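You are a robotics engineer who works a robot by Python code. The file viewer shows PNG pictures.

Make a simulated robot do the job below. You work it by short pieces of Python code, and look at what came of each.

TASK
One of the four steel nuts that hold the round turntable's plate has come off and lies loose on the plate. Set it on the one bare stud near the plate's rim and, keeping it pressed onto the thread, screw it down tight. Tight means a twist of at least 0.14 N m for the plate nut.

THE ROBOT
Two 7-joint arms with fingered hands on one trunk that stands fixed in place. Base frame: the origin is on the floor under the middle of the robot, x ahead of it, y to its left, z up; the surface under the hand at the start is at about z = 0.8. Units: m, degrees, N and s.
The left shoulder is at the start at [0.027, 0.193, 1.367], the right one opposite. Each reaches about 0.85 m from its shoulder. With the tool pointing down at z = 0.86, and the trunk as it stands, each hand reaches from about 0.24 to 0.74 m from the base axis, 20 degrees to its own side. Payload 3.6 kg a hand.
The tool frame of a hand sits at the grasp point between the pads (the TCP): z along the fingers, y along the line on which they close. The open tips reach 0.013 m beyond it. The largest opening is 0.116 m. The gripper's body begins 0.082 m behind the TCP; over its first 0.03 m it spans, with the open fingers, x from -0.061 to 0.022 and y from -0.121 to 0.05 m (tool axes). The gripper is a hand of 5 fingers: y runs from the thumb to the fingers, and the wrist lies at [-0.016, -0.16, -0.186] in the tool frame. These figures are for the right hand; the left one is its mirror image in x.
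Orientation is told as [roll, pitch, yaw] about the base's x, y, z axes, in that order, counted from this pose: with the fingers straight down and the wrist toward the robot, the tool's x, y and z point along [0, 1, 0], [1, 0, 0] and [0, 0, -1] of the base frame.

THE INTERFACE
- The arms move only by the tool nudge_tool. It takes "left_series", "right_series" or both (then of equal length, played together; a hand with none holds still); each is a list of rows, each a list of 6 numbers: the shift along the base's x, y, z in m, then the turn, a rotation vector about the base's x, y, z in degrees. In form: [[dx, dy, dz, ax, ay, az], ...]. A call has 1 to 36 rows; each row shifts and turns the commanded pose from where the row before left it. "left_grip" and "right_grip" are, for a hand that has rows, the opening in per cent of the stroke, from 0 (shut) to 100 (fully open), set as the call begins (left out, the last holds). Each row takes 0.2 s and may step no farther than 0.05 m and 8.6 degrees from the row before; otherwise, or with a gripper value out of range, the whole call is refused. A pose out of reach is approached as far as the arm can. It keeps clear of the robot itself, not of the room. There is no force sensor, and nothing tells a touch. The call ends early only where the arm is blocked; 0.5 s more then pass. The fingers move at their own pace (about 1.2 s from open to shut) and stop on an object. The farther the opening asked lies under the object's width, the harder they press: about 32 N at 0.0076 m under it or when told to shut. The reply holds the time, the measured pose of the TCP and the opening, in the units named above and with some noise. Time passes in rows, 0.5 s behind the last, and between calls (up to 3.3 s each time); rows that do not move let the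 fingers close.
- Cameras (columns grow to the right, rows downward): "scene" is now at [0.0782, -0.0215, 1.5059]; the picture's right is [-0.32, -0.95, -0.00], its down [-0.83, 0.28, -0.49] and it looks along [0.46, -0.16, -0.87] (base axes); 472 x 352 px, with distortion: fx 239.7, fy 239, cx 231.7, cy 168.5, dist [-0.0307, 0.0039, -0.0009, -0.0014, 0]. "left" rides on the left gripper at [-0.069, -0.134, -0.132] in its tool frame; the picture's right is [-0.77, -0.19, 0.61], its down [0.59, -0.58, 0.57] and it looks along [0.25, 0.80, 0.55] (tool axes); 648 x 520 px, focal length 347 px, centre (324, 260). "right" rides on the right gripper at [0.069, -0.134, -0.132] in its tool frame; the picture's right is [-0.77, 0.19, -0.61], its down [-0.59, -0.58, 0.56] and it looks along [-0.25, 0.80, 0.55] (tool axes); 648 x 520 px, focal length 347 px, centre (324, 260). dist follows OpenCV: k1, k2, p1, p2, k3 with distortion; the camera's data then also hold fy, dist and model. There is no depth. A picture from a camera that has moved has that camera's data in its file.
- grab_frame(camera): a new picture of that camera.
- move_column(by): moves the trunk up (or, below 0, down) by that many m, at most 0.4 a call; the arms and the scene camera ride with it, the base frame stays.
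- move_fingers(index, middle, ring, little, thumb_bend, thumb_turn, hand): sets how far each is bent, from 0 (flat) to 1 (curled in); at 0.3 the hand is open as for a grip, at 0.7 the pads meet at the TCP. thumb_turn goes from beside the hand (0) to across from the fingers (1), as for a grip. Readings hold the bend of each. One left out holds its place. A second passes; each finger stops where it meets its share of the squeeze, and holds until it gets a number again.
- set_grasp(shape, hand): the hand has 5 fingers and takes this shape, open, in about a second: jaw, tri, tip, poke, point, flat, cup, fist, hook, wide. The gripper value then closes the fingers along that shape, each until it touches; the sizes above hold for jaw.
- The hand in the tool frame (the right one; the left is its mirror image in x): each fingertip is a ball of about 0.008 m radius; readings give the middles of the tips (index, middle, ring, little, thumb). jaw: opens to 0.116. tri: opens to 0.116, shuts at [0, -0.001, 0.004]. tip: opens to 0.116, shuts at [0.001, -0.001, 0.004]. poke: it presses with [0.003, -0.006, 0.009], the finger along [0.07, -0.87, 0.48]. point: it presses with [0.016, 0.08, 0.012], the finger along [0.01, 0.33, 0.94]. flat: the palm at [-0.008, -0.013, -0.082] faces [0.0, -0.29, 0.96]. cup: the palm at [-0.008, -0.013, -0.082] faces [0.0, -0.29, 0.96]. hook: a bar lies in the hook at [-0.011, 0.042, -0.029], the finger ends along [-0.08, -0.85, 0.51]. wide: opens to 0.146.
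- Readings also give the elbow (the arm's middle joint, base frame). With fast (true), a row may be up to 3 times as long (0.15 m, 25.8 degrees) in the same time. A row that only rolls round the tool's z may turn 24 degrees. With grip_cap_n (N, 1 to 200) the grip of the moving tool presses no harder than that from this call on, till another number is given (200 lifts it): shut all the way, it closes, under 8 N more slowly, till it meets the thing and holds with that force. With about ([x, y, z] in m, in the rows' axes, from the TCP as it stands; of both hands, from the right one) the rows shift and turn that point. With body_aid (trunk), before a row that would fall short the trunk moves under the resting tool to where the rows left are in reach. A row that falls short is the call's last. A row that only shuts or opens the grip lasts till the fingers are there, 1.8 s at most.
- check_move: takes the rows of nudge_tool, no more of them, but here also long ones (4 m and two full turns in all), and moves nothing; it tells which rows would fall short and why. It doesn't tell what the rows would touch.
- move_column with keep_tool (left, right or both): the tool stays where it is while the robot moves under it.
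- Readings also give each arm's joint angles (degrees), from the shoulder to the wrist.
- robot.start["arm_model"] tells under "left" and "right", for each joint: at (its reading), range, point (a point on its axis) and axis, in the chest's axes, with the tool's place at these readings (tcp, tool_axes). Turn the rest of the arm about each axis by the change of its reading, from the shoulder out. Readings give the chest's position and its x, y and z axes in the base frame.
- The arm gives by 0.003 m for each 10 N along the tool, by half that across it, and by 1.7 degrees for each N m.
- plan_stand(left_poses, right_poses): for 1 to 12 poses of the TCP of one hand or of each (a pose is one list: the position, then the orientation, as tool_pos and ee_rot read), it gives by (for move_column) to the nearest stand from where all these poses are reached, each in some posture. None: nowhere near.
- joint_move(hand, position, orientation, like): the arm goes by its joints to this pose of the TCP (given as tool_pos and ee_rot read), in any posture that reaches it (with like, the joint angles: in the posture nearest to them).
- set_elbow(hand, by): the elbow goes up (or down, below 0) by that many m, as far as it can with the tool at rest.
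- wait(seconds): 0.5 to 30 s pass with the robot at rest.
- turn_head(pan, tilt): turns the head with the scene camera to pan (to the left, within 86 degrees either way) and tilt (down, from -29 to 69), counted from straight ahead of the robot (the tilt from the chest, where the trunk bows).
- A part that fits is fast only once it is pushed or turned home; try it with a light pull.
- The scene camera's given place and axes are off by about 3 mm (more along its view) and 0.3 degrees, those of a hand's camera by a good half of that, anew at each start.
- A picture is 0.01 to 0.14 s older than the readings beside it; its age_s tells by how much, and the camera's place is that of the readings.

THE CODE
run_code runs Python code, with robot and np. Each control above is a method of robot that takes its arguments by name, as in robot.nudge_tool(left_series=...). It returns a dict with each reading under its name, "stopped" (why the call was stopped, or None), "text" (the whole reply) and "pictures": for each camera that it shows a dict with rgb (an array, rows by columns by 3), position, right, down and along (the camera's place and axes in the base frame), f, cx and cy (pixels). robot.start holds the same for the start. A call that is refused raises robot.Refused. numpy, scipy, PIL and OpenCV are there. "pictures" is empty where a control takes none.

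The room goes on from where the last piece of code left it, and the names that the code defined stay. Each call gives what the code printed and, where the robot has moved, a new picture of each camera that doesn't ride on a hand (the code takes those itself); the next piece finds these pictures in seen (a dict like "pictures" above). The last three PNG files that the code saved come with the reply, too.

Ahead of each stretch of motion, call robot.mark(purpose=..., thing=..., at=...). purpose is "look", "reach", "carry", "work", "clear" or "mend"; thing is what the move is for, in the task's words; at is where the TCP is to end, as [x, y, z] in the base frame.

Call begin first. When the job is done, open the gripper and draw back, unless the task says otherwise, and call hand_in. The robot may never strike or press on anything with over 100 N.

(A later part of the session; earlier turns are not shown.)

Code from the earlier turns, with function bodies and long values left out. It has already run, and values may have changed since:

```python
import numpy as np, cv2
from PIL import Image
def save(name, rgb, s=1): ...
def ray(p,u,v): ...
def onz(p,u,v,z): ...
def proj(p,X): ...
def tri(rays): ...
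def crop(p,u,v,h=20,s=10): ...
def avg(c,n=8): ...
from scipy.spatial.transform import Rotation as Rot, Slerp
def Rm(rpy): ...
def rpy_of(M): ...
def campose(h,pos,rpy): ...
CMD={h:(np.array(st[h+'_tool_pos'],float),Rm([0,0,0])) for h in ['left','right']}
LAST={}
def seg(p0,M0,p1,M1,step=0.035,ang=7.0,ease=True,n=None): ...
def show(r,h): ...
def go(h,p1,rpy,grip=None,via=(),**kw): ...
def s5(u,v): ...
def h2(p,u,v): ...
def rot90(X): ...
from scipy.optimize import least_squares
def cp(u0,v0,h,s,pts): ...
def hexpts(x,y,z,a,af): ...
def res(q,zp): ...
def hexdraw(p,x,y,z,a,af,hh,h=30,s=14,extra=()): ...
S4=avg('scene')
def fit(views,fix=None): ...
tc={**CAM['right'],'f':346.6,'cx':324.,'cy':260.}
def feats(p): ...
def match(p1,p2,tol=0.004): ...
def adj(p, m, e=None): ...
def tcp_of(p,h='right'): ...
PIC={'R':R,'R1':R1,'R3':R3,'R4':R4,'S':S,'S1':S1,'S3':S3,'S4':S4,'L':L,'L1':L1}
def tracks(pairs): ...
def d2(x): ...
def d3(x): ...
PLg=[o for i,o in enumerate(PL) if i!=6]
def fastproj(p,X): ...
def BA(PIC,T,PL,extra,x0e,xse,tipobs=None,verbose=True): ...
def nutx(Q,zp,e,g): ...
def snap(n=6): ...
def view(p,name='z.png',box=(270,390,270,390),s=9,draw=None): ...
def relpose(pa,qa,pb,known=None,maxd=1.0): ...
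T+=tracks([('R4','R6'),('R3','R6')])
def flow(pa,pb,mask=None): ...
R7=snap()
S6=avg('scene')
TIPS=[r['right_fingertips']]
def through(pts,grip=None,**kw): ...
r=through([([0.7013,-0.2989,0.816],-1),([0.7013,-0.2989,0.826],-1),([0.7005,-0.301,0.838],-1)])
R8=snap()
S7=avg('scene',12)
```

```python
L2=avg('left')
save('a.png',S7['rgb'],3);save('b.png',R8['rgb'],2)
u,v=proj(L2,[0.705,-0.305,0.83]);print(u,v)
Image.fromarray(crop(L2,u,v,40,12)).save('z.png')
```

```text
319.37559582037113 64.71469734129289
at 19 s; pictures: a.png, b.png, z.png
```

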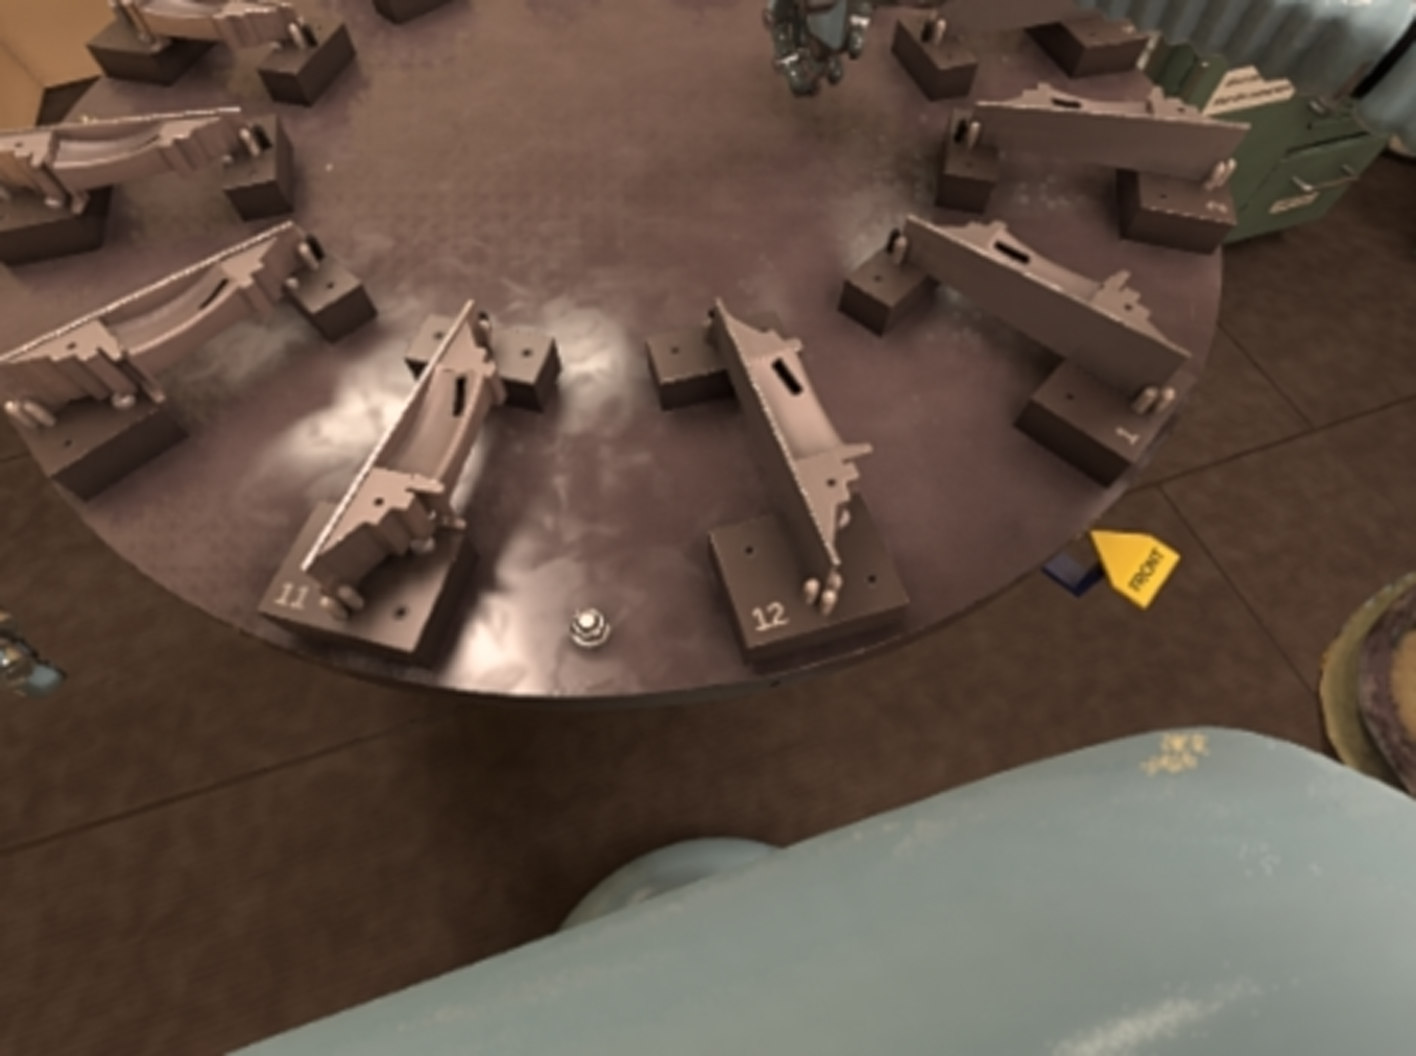

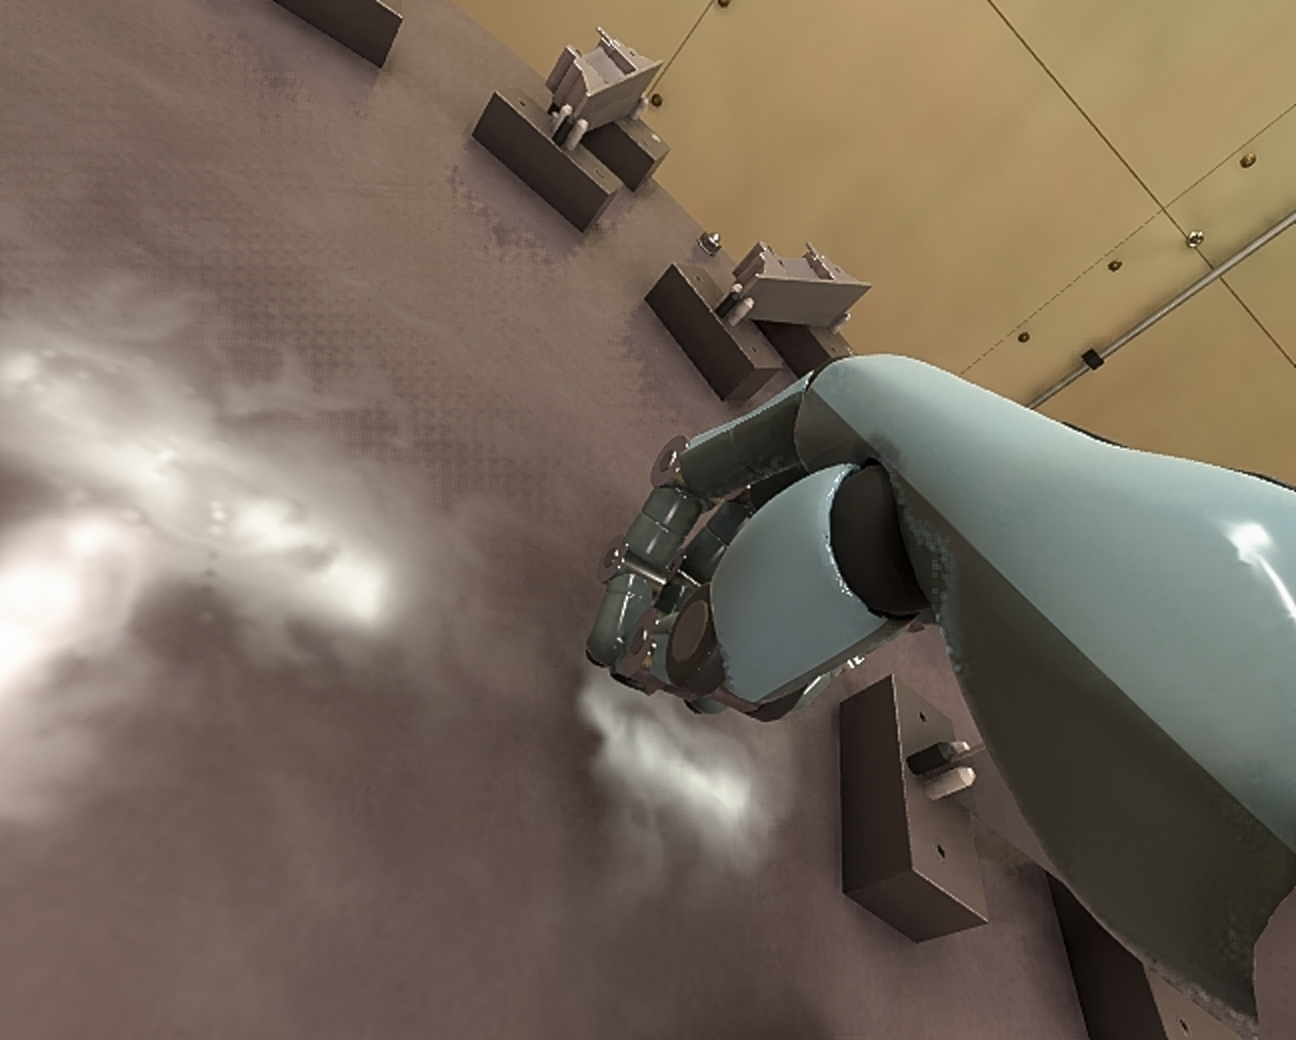

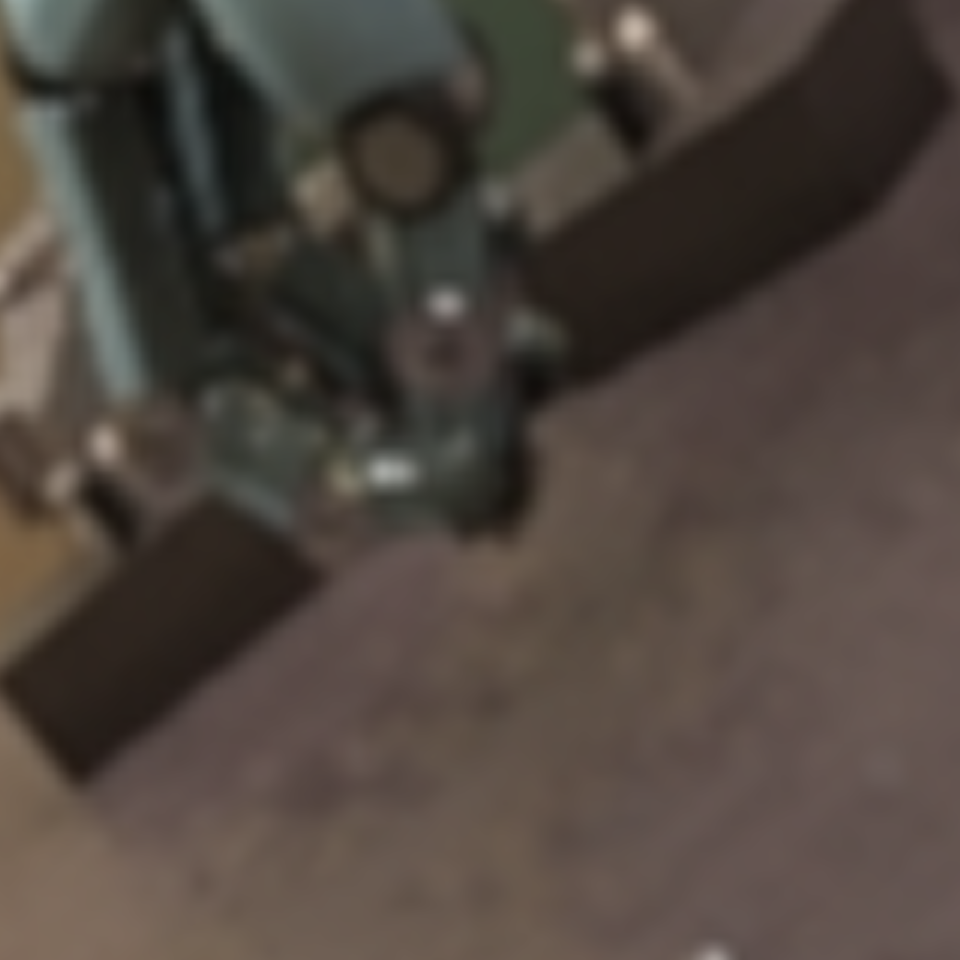

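```python
a=cv2.cvtColor(S4['rgb'],cv2.COLOR_RGB2GRAY).astype(np.float32);b=cv2.cvtColor(S7['rgb'],cv2.COLOR_RGB2GRAY).astype(np.float32)
fl=cv2.calcOpticalFlowFarneback(a.astype(np.uint8),b.astype(np.uint8),None,.5,2,41,3,7,1.5,0)
yy,xx=np.mgrid[:a.shape[0],:a.shape[1]].astype(np.float32)
b2=cv2.remap(b,xx+fl[...,0],yy+fl[...,1],cv2.INTER_LINEAR)
d=b2-a;d-=cv2.GaussianBlur(d,(0,0),6)
save('a.png',np.clip(128+4*d,0,255).astype(np.uint8)[:250],3)
def gam(im,g=0.6): return (255*(im/255.)**g).astype(np.uint8)
Image.fromarray(gam(view(R8,None,(280,460,280,380),8))).save('z.png')
for nm,t in zip('IMRLT',r['right_fingertips']):print(nm,proj(tc,t))
print(proj(tc,[-0.005,0.0068,0.0033]))
Image.fromarray(np.hstack([gam(crop(S7,269,24,14,24),.5),gam(crop(L2,u-3,v-3,14,24),.5)])).save('b.png')
```

```text
I [307.11179234 321.74753072]
M [329.60950091 322.87817239]
R [354.7158661  346.21038638]
L [395.39533468 348.57332982]
T [319.59283548 330.30605962]
[324.95690501 326.37232628]
at 19 s; pictures: a.png, z.png, b.png
```

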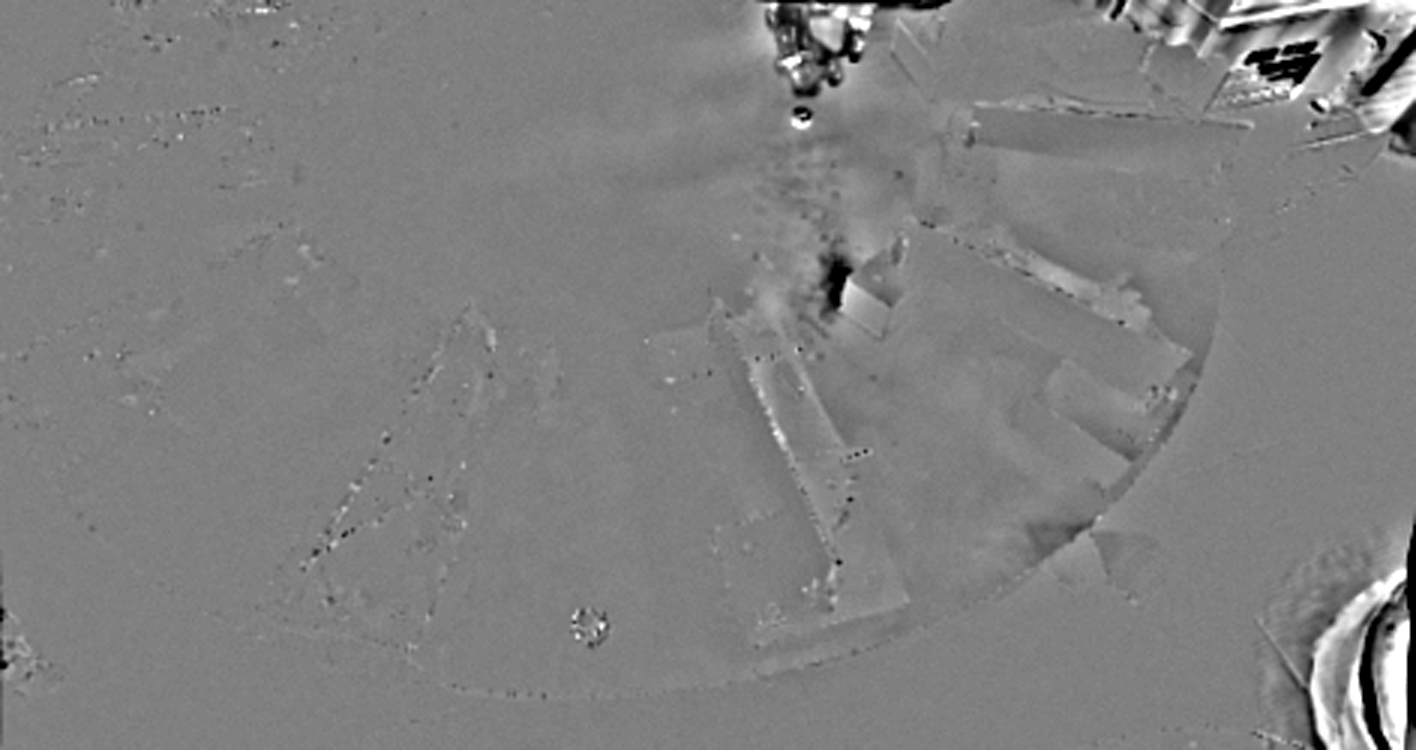

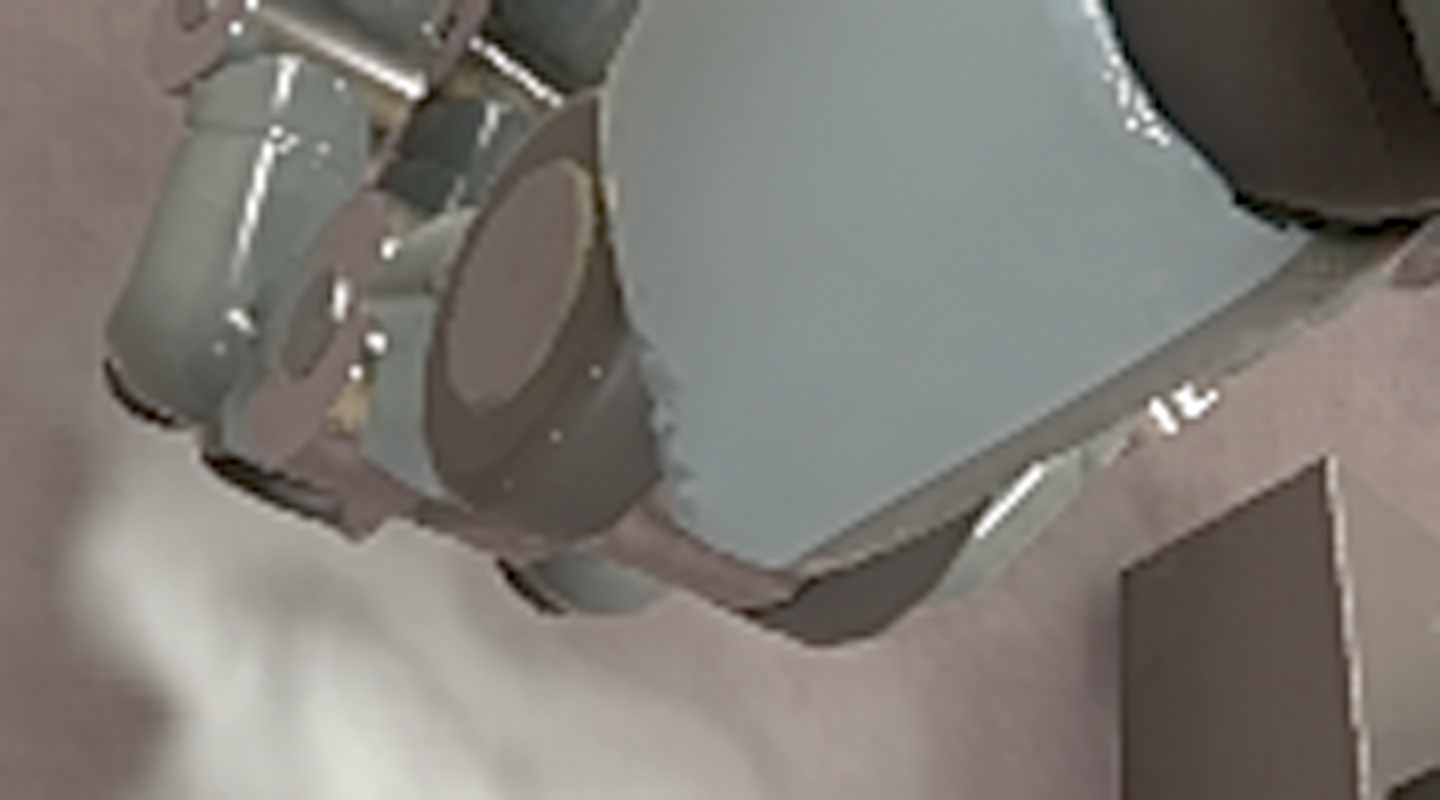

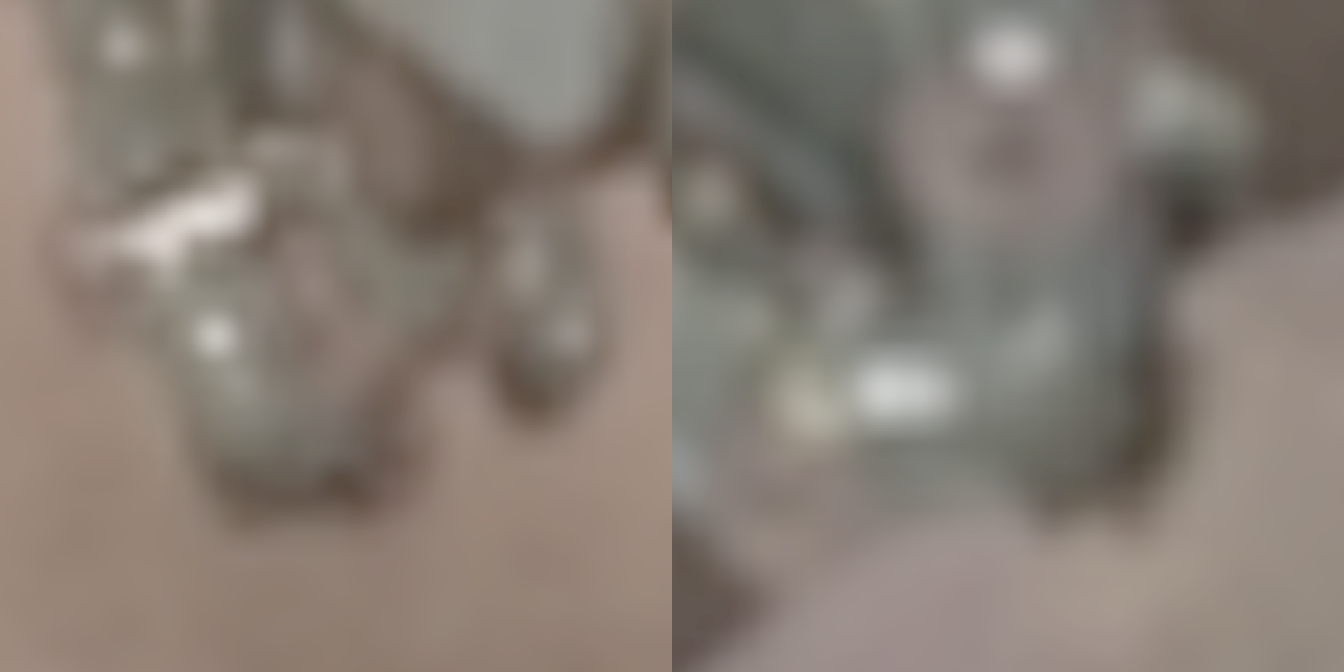

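```python
robot.mark(purpose='mend',thing='plate nut, flipped in the grip: lay it flat on the plate again',at=[0.695,-0.299,0.8215])
p0=CMD['right'][0]
pts=[]
for s_,z in zip([0.15,0.45,0.75,0.93,1,1],[0.8375,0.835,0.831,0.826,0.823,0.8212]):
    pts.append(([p0[0]+(0.695-p0[0])*s_,p0[1]+(-0.299-p0[1])*s_,z],[0,20*s_,-1]))
r=through(pts)
R9=snap();print(R9['tcp'])
_=view(R9);save('a.png',gam(avg('scene')['rgb'][0:60,240:300]),12)
```

```text
t 21.0 stopped None {'tool_pos': [0.6944, -0.2978, 0.8204], 'ee_rot': [0.2, 19.8, -1.2], 'gripper_width': 0.0071, 'shape': 'jaw', 'bend': [0.73, 0.64, 0.71, 0.71, 0.65, 1.0], 'fingertips': [[0.008, -0.0007, 0.0011], [-0.01, 0.0163, 0.0077], [-0.0265, 0.0048, 0.0006], [-0.0441, 0.0061, -0.0155], [0.0001, -0.0028, -0.0011]], 'joint angles': [77.7, 66.4, -53.0, 75.4, 72.3, -69.7, 27.9], 'elbow': [0.3334, -0.4077, 1.0258]} chest [0.0715, -0.0007, 1.0385]
[ 0.69465609 -0.29749009  0.82191387]
at 21 s; pictures: scene, z.png, a.png
```

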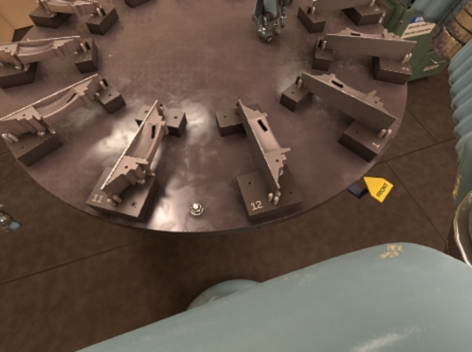

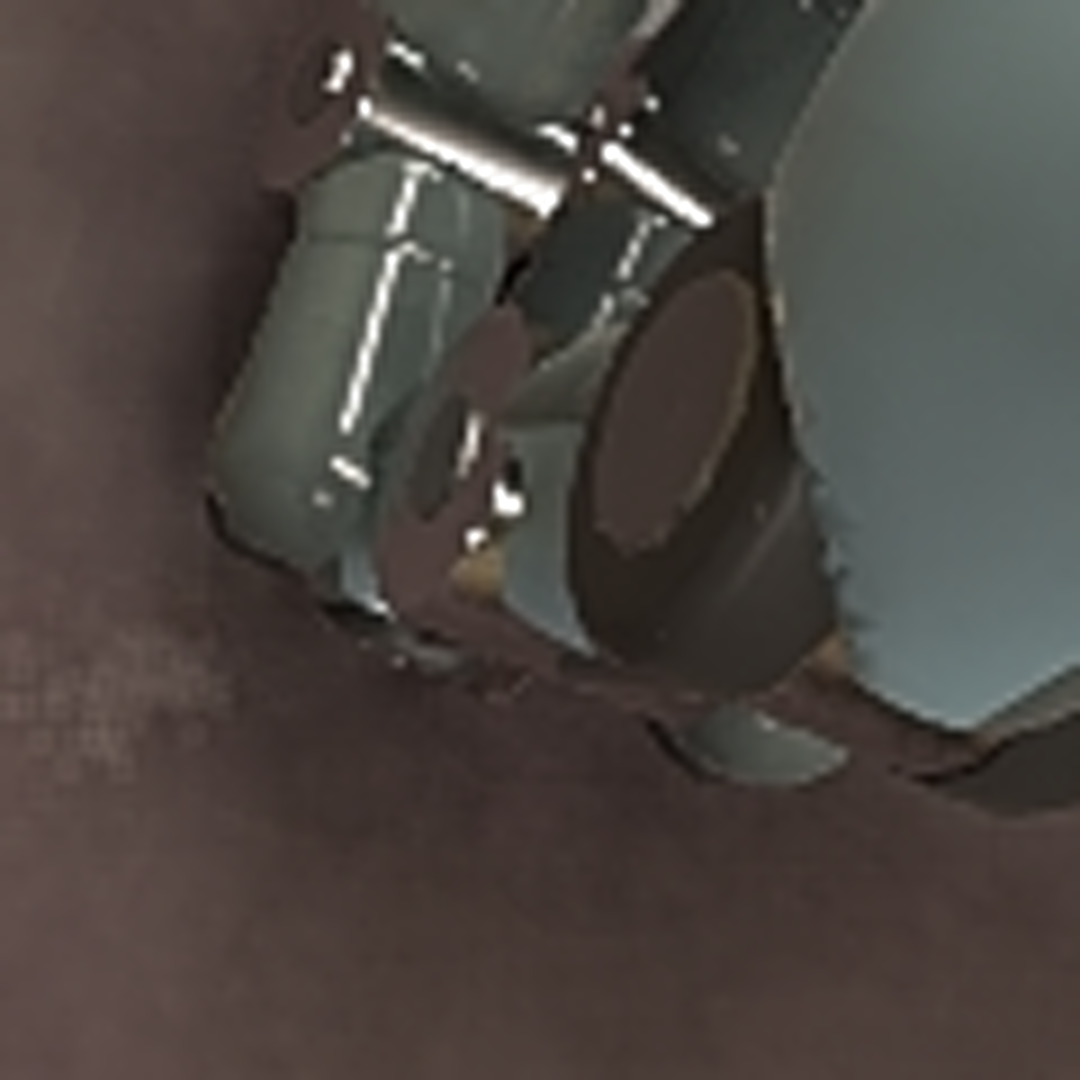

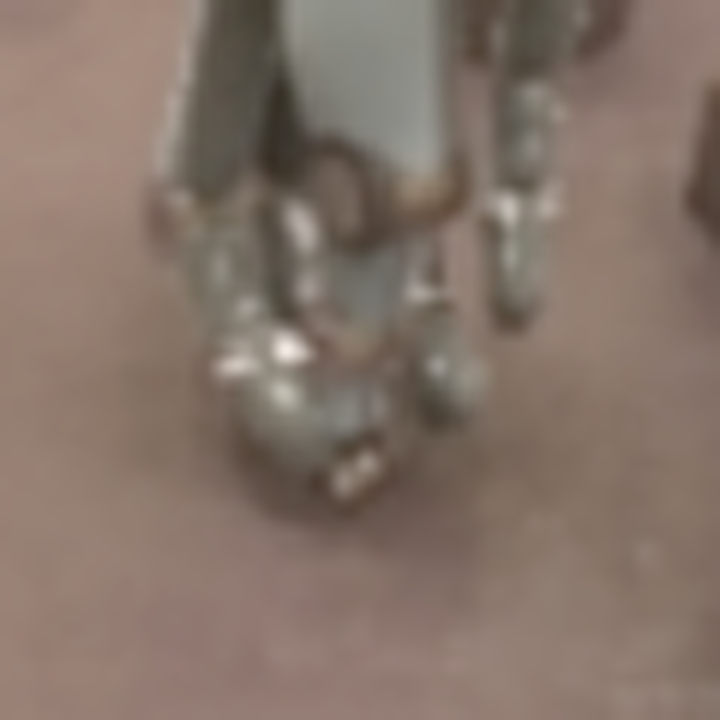

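```python
p0=CMD['right'][0]
pts=[(p0,[0,20,-1])]*4+[(p0+[0,0,dz],[0,pt,-1]) for dz,pt in [(0.005,19),(0.015,14),(0.026,7),(0.033,2),(0.035,0)]]
r=through(pts,grip=28)
R10=snap();S8=avg('scene');print(R10['tcp'])
_=view(R10,box=(220,400,280,420),s=7);save('a.png',S8['rgb'][0:70,230:310],10)
```

```text
t 24.6 stopped None {'tool_pos': [0.6928, -0.2983, 0.8553], 'ee_rot': [0.0, -0.1, -0.9], 'gripper_width': 0.0333, 'shape': 'jaw', 'bend': [0.59, 0.59, 0.59, 0.59, 0.58, 1.0], 'fingertips': [[0.0088, 0.0242, 0.0052], [-0.0099, 0.0242, 0.0035], [-0.0273, 0.0256, 0.0004], [-0.0443, 0.0265, -0.017], [0.0002, -0.0252, 0.0039]], 'joint angles': [67.4, 77.7, -48.3, 97.6, 56.1, -54.5, 45.7], 'elbow': [0.2799, -0.4536, 1.0325]} chest [0.0719, -0.0011, 1.0383]
[ 0.69423932 -0.29812366  0.85560689]
at 25 s; pictures: scene, z.png, a.png
```

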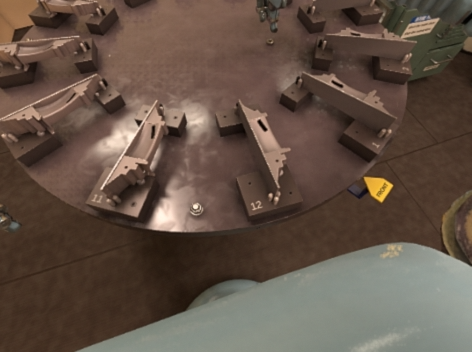

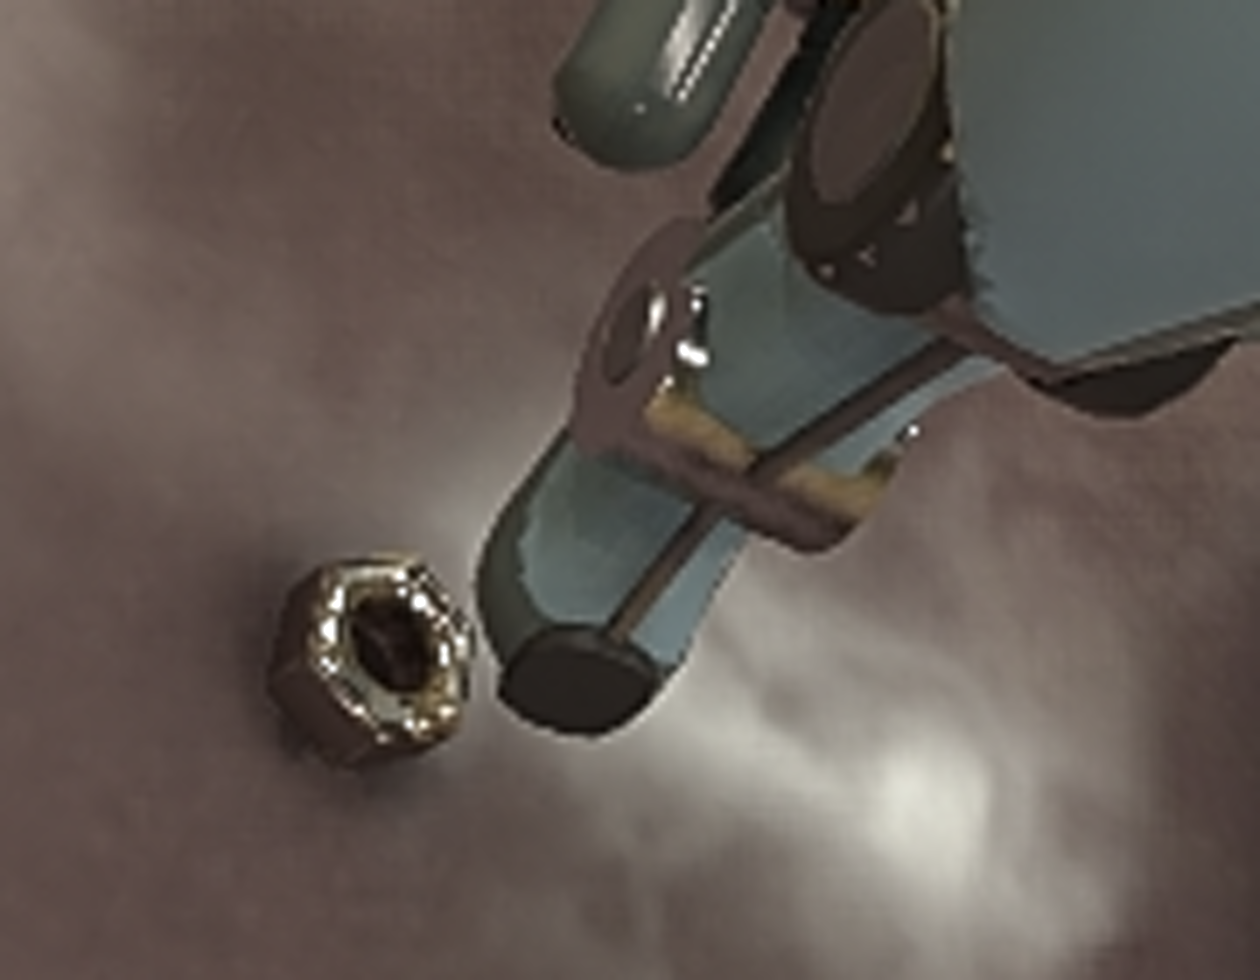

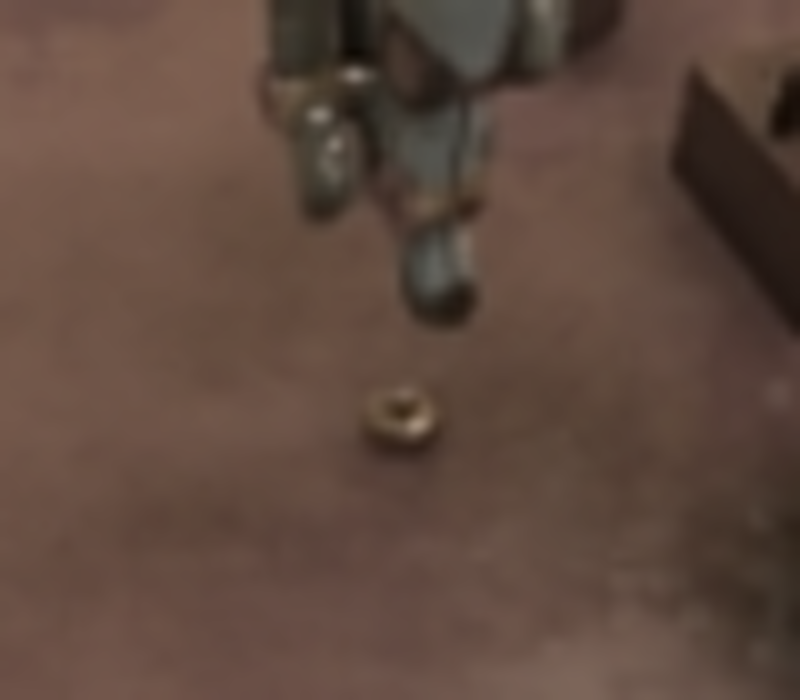

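```python
PIC['R10']=R10
T+=tracks([('R4','R10'),('R3','R10'),('R5','R10')])
def nutx2(Q,zp,e,g):
    # adds the touch of the fingertips on the plate (tips reach 0.0125 under the TCP)
    i=list(PIC).index('R6');zt=PIC['R6']['tcp'][2]+g[18+6*i+2]/1000
    return np.r_[nutx(Q,zp,e,g),(zt-0.0125-zp)/0.0006]
g,Q=BA(PIC,T,PLg,nutx2,[701,-299,29,16,8],[1,1,1,1,1])
MR=g[:6].copy();ZP=g[18+6*len(PIC)]/1000
Image.fromarray(gam(crop(R10,273,374,22,22),0.7)).save('z.png')
```

```text
R4 R10 333; R3 R10 91; R5 R10 197; R [-0.53 -0.23 -0.22 -0.27 -0.08  0.3 ] [0.83 0.82 0.95 0.08 0.08 0.1 ]
S [-1.18 -1.28 -6.89 -0.08  0.06  0.19] [1.19 1.05 1.26 0.09 0.1  0.11]
L [-0.35 -0.45  1.19 -0.14  0.06 -0.01] [0.88 0.87 1.08 0.09 0.09 0.11]
R [-0.13 -0.43 -0.04  0.13  0.01 -0.03]
R1 [ 0.23  0.27  0.41  0.07  0.03 -0.03]
R3 [ 0.27 -0.03  0.07 -0.04  0.05 -0.05]
R4 [-0.1   0.1  -0.59 -0.08 -0.02  0.04]
S [ 0.02 -0.04 -0.06 -0.05  0.01  0.  ]
S1 [-0.11 -0.14  0.   -0.02  0.01 -0.02]
S3 [-0.2   0.01 -0.24  0.02 -0.04 -0.  ]
S4 [ 0.3   0.25  0.52  0.05  0.02 -0.01]
L [-0.09  0.3   1.08 -0.04  0.11 -0.03]
L1 [ 0.02 -0.39 -1.06  0.01 -0.03  0.07]
R5 [ 0.46 -0.46  0.49  0.05 -0.04 -0.06]
R6 [ 0.04 -0.06 -0.16  0.01 -0.    0.07]
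R10 [-0.7   0.61 -0.42 -0.02  0.06 -0.09]
plate 800.01 0.67 extra [ 701.06 -298.58   29.42   15.8     7.61] [1.06 1.   1.05 0.31 0.45] med res px 0.12291342821106738
at 25 s; pictures: z.png
```

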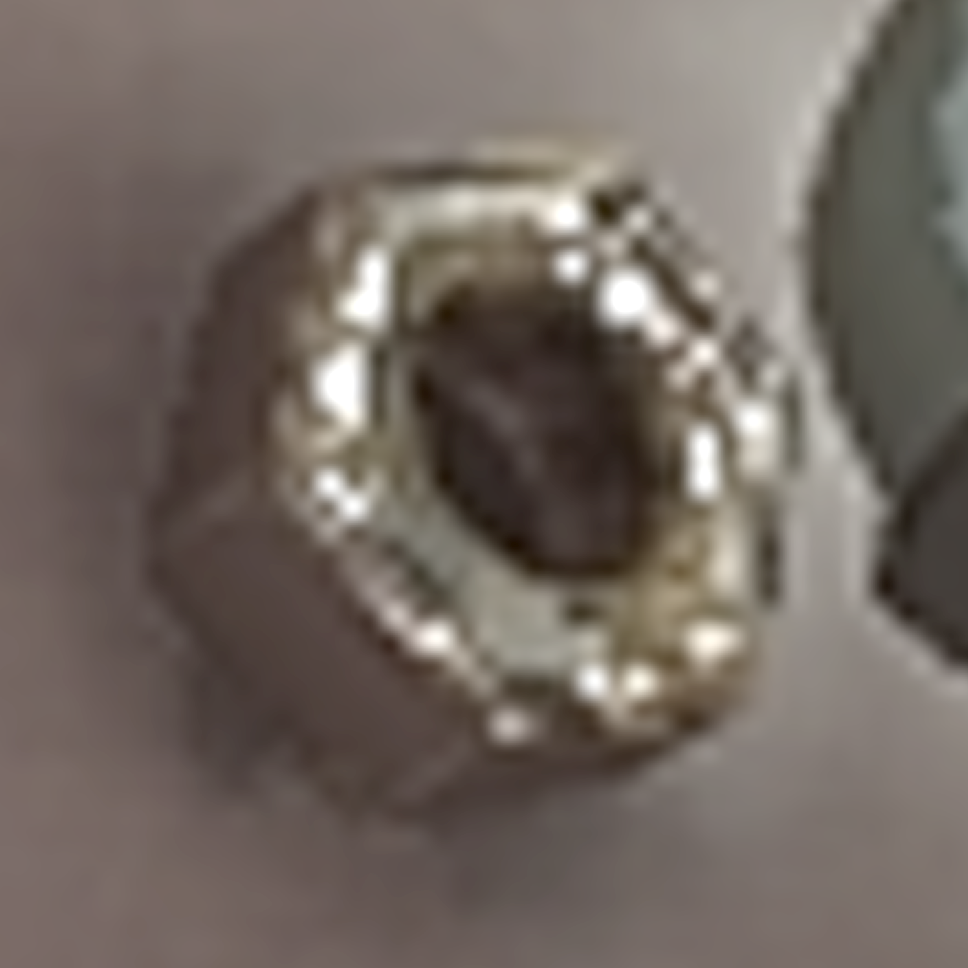

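```python
t10=cp(273,374,22,22,[(328,178),(620,148),(808,395),(755,695),(480,730),(280,475)])
b10=cp(273,374,22,22,[(645,775),(375,820),(145,555),(212,268)])
def res(q):
    return np.r_[(proj(Q['R10'],hexpts(q[0],q[1],ZP+0.0075,q[2],0.016))-t10).ravel(),(proj(Q['R10'],hexpts(q[0],q[1],ZP+0.0003,q[2],0.016))[[3,4,5,0]]-b10).ravel()]
s=least_squares(res,[0.69,-0.30,70],x_scale=[.001,.001,3]);print(s.x,np.abs(s.fun).max())
N1=s.x
Image.fromarray(hexdraw(Q['R10'],N1[0],N1[1],ZP,N1[2],0.016,0.008,22,20)).save('z.png')
print(Q['R10']['position'],R10['tcp']+g[18+6*list(PIC).index('R10'):][:3]/1000,CMD['right'][0])
robot.mark(purpose='reach',thing='loose plate nut (three-finger grip)',at=[float(N1[0]),float(N1[1]),0.812])
r=robot.set_grasp(shape='tri',hand='right');show(r,'right')
R11=snap();save('a.png',R11['rgb'],2)
```

```text
[ 0.68614152 -0.29961853 67.13177828] 1.0147375198041004
[ 0.56032589 -0.22551717  0.98701327] [ 0.69353974 -0.29751201  0.85518238] [ 0.695  -0.299   0.8562]
t 25.5 stopped None {'tool_pos': [0.6929, -0.2979, 0.8553], 'ee_rot': [0.0, 0.0, -0.9], 'gripper_width': 0.1065, 'shape': 'tri', 'bend': [0.31, 0.3, 0.92, 0.93, 0.36, 0.98], 'fingertips': [[0.0088, 0.0652, 0.0046], [-0.0083, 0.0646, 0.0052], [-0.0254, -0.0245, -0.0456], [-0.0366, -0.0274, -0.055], [0.0005, -0.0649, 0.005]], 'joint angles': [67.5, 77.7, -48.4, 97.4, 56.3, -54.6, 45.6], 'elbow': [0.2822, -0.4551, 1.0328]} chest [0.0719, -0.001, 1.0383]
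at 26 s; pictures: scene, z.png, a.png
```

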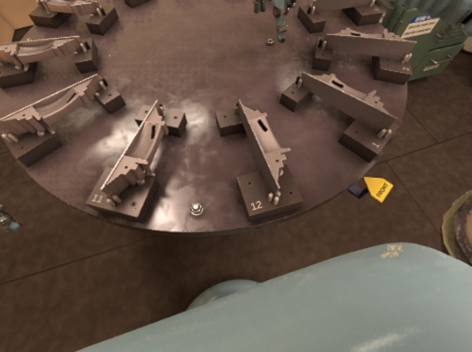

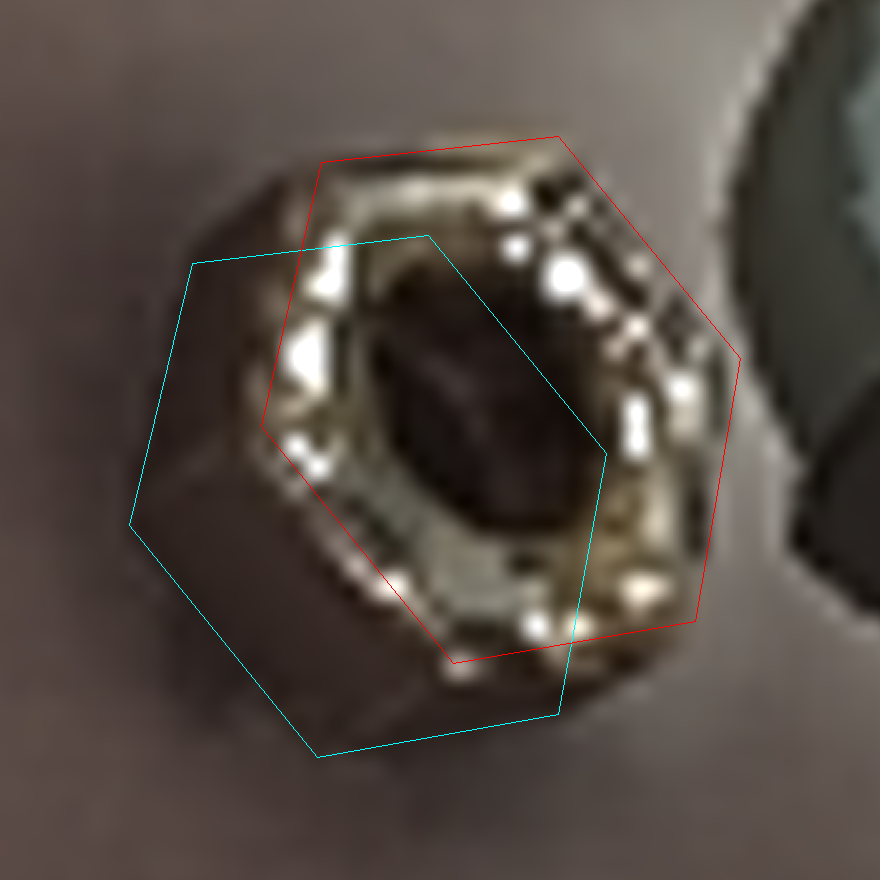

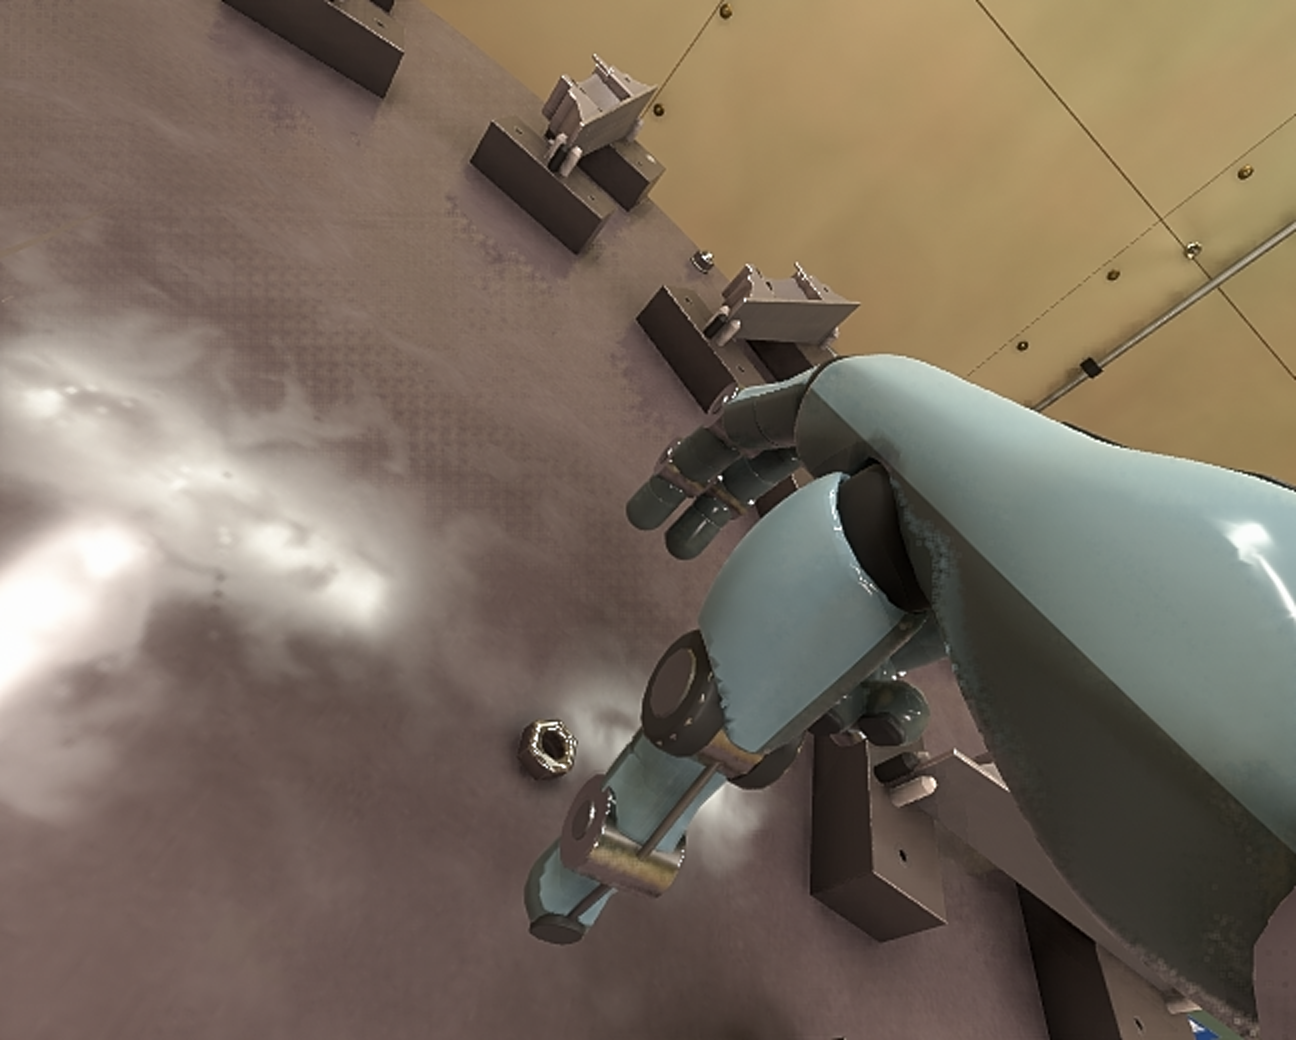

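```python
robot.mark(purpose='reach',thing='loose plate nut',at=[0.6845,-0.300,0.8125])
p0=CMD['right'][0];p1=np.array([0.6855,-0.3008,0.8113])
pts=[]
for s_,z in zip([0.15,0.45,0.75,0.93,1,1,1,1,1],[0.855,0.851,0.845,0.838,0.830,0.823,0.817,0.8132,0.8113]):
    pts.append(([*(p0+(p1-p0)*s_)[:2],z],-1+8*s_))
r=through(pts,grip=19)
R12=snap();print(R12['tcp'])
q=adj(R12,MR)
_=view(R12,draw=[(proj(q,hexpts(N1[0],N1[1],z,N1[2],0.016)),c) for z,c in [(ZP,(0,255,255)),(ZP+0.008,(255,0,0))]])
```

```text
t 28.1 stopped None {'tool_pos': [0.6853, -0.2996, 0.8141], 'ee_rot': [0.0, 0.1, 7.0], 'gripper_width': 0.0224, 'shape': 'tri', 'bend': [0.63, 0.62, 0.95, 0.96, 0.62, 1.0], 'fingertips': [[0.0101, 0.0172, 0.0046], [-0.0101, 0.0189, 0.0039], [-0.0259, -0.0272, -0.051], [-0.037, -0.029, -0.0592], [-0.0017, -0.0217, 0.0057]], 'joint angles': [63.0, 78.8, -50.6, 95.9, 60.6, -43.7, 36.4], 'elbow': [0.2676, -0.4597, 1.0216]} chest [0.0697, 0.0015, 1.0376]
[ 0.68582739 -0.29948871  0.81577876]
at 28 s; pictures: scene, z.png
```

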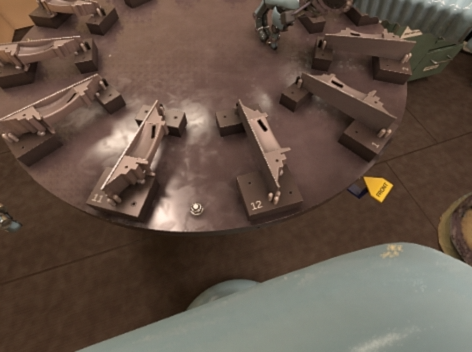

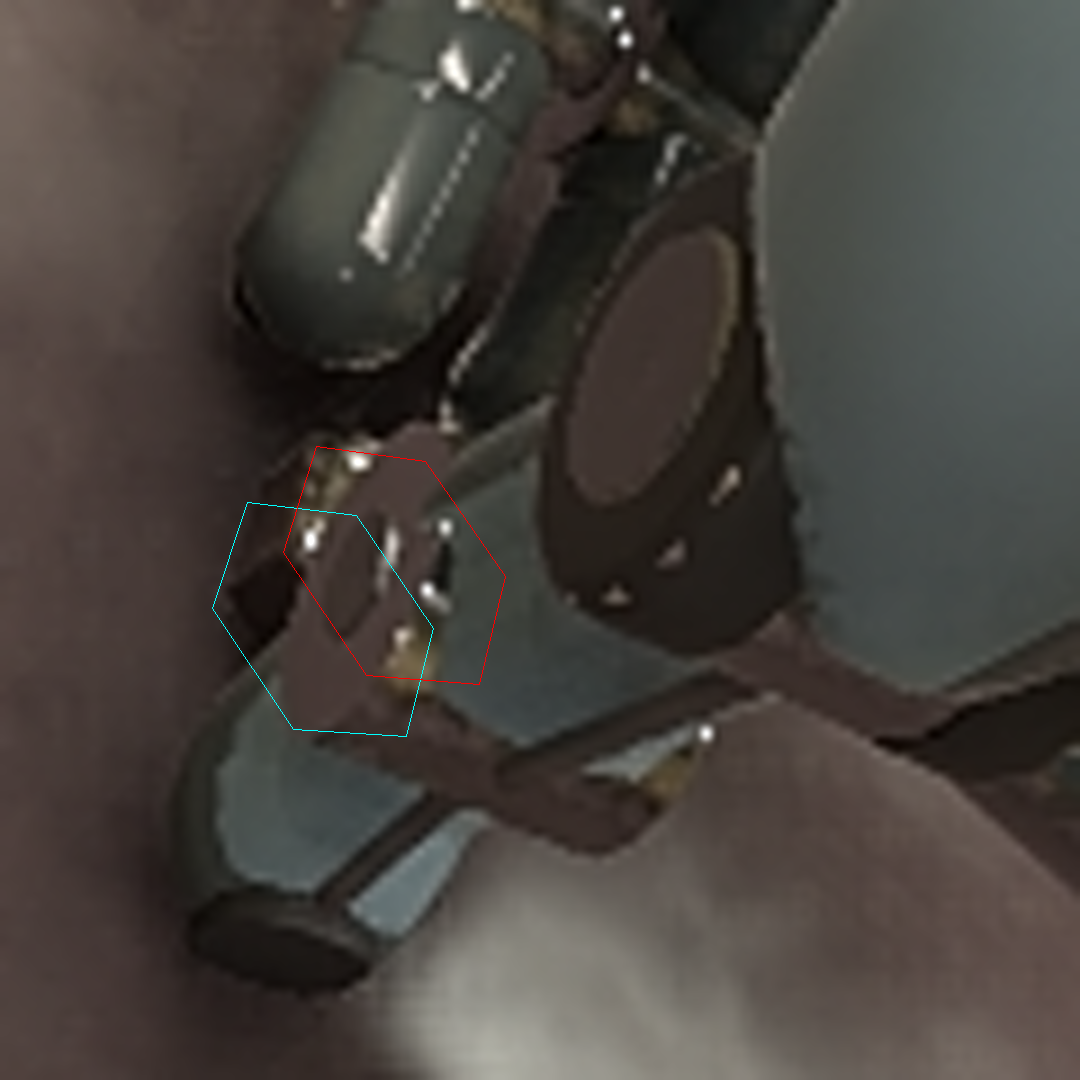

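```python
PIC['R12']=R12
T+=tracks([('R4','R12'),('R10','R12'),('R5','R12')])
g,Q=BA(PIC,T,PLg,nutx2,[701,-299,29,16,8],[1,1,1,1,1],verbose=False)
def truetcp(k):
    i=list(PIC).index(k);e=g[18+6*i:][:6];M=Rot.from_rotvec(e[3:],degrees=True).as_matrix()@tcp_of(PIC[k])[1]
    return (PIC[k]['tcp']+e[:3]/1000).round(4),rpy_of(M).round(2)
for k in ['R4','R5','R6','R10','R12']:print(k,*truetcp(k))
MR=g[:6].copy();ZP=g[18+6*len(PIC)]/1000;print(MR,ZP)
L3=avg('left');u,v=proj(L3,[0.686,-0.30,0.815])
S9=avg('scene')
Image.fromarray(np.hstack([gam(crop(S9,268,36,18,18),.6),gam(crop(L3,u,v,22,648/44),.6)])).save('z.png')
```

```text
R4 R12 101; R10 R12 98; R5 R12 149; R4 [ 0.6974 -0.2993  0.8507] [ 0.07  0.06 -1.18]
R5 [ 0.7001 -0.2979  0.8139] [ 0.18 -0.11 -1.24]
R6 [ 0.7007 -0.2981  0.8128] [ 0.26 -0.31 -1.16]
R10 [ 0.6937 -0.2976  0.8553] [-0.15 -0.05 -0.87]
R12 [ 0.6851 -0.299   0.815 ] [-0.    0.09  6.84]
[-0.83016646 -0.5728467   0.03173989 -0.25119256 -0.07587847  0.29420795] 0.8001073891133086
at 28 s; pictures: z.png
```

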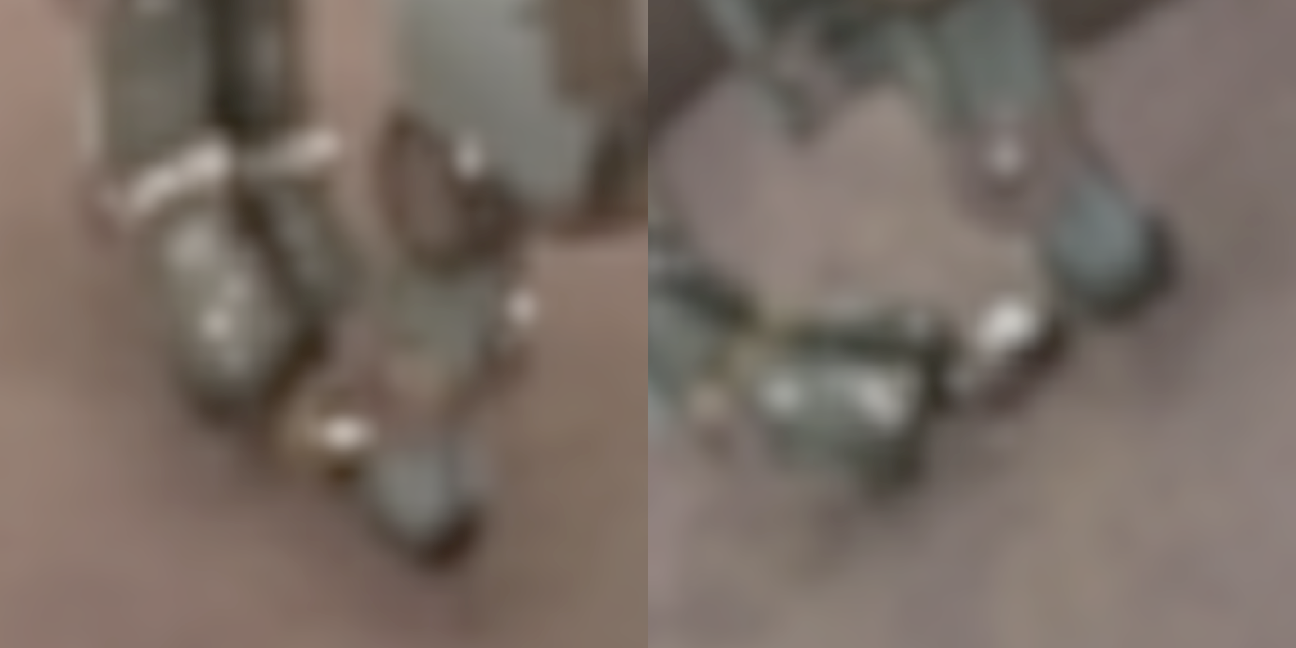

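```python
PT=3.5
p1=np.array([0.6855,-0.3008,0.8120])
r=through([([0.6855,-0.3008,0.8118],[0,2,7]),(p1,[0,PT,7])])
r=through([(p1,[0,PT,7])],grip=0,grip_cap_n=6)
R13=snap();print(R13['tcp'])
q=adj(R13,MR)
_=view(R13,draw=[(proj(q,hexpts(N1[0],N1[1],z,N1[2],0.016)),c) for z,c in [(ZP,(0,255,255)),(ZP+0.008,(255,0,0))]])
L3=avg('left');u,v=proj(L3,[0.686,-0.30,0.815])
S9=avg('scene')
Image.fromarray(np.hstack([gam(crop(S9,268,36,18,18),.6),gam(crop(L3,u,v,22,648/44),.6)])).save('a.png')
```

```text
t 28.9 stopped None {'tool_pos': [0.6871, -0.2999, 0.8128], 'ee_rot': [0.1, 3.1, 6.8], 'gripper_width': 0.0223, 'shape': 'tri', 'bend': [0.63, 0.62, 0.95, 0.96, 0.63, 1.0], 'fingertips': [[0.0088, 0.0185, 0.0037], [-0.0101, 0.0189, 0.0039], [-0.0259, -0.0272, -0.051], [-0.037, -0.029, -0.0592], [-0.001, -0.0185, 0.0062]], 'joint angles': [65.3, 77.6, -51.3, 93.4, 64.5, -47.0, 32.9], 'elbow': [0.2753, -0.4557, 1.0232]} chest [0.0702, 0.0013, 1.0375]
t 29.6 stopped None {'tool_pos': [0.6872, -0.2997, 0.8123], 'ee_rot': [-0.1, 3.3, 7.0], 'gripper_width': 0.0178, 'shape': 'tri', 'bend': [0.66, 0.65, 0.95, 0.96, 0.63, 1.0], 'fingertips': [[0.009, 0.0136, 0.0036], [-0.0091, 0.0164, 0.0036], [-0.0259, -0.0272, -0.051], [-0.037, -0.029, -0.0592], [-0.0001, -0.0142, 0.0035]], 'joint angles': [65.3, 77.6, -51.3, 93.4, 64.6, -47.0, 32.9], 'elbow': [0.2753, -0.4557, 1.0232]} chest [0.0708, 0.0013, 1.0379]
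[ 0.68717778 -0.29983732  0.81438053]
at 30 s; pictures: scene, z.png, a.png
```

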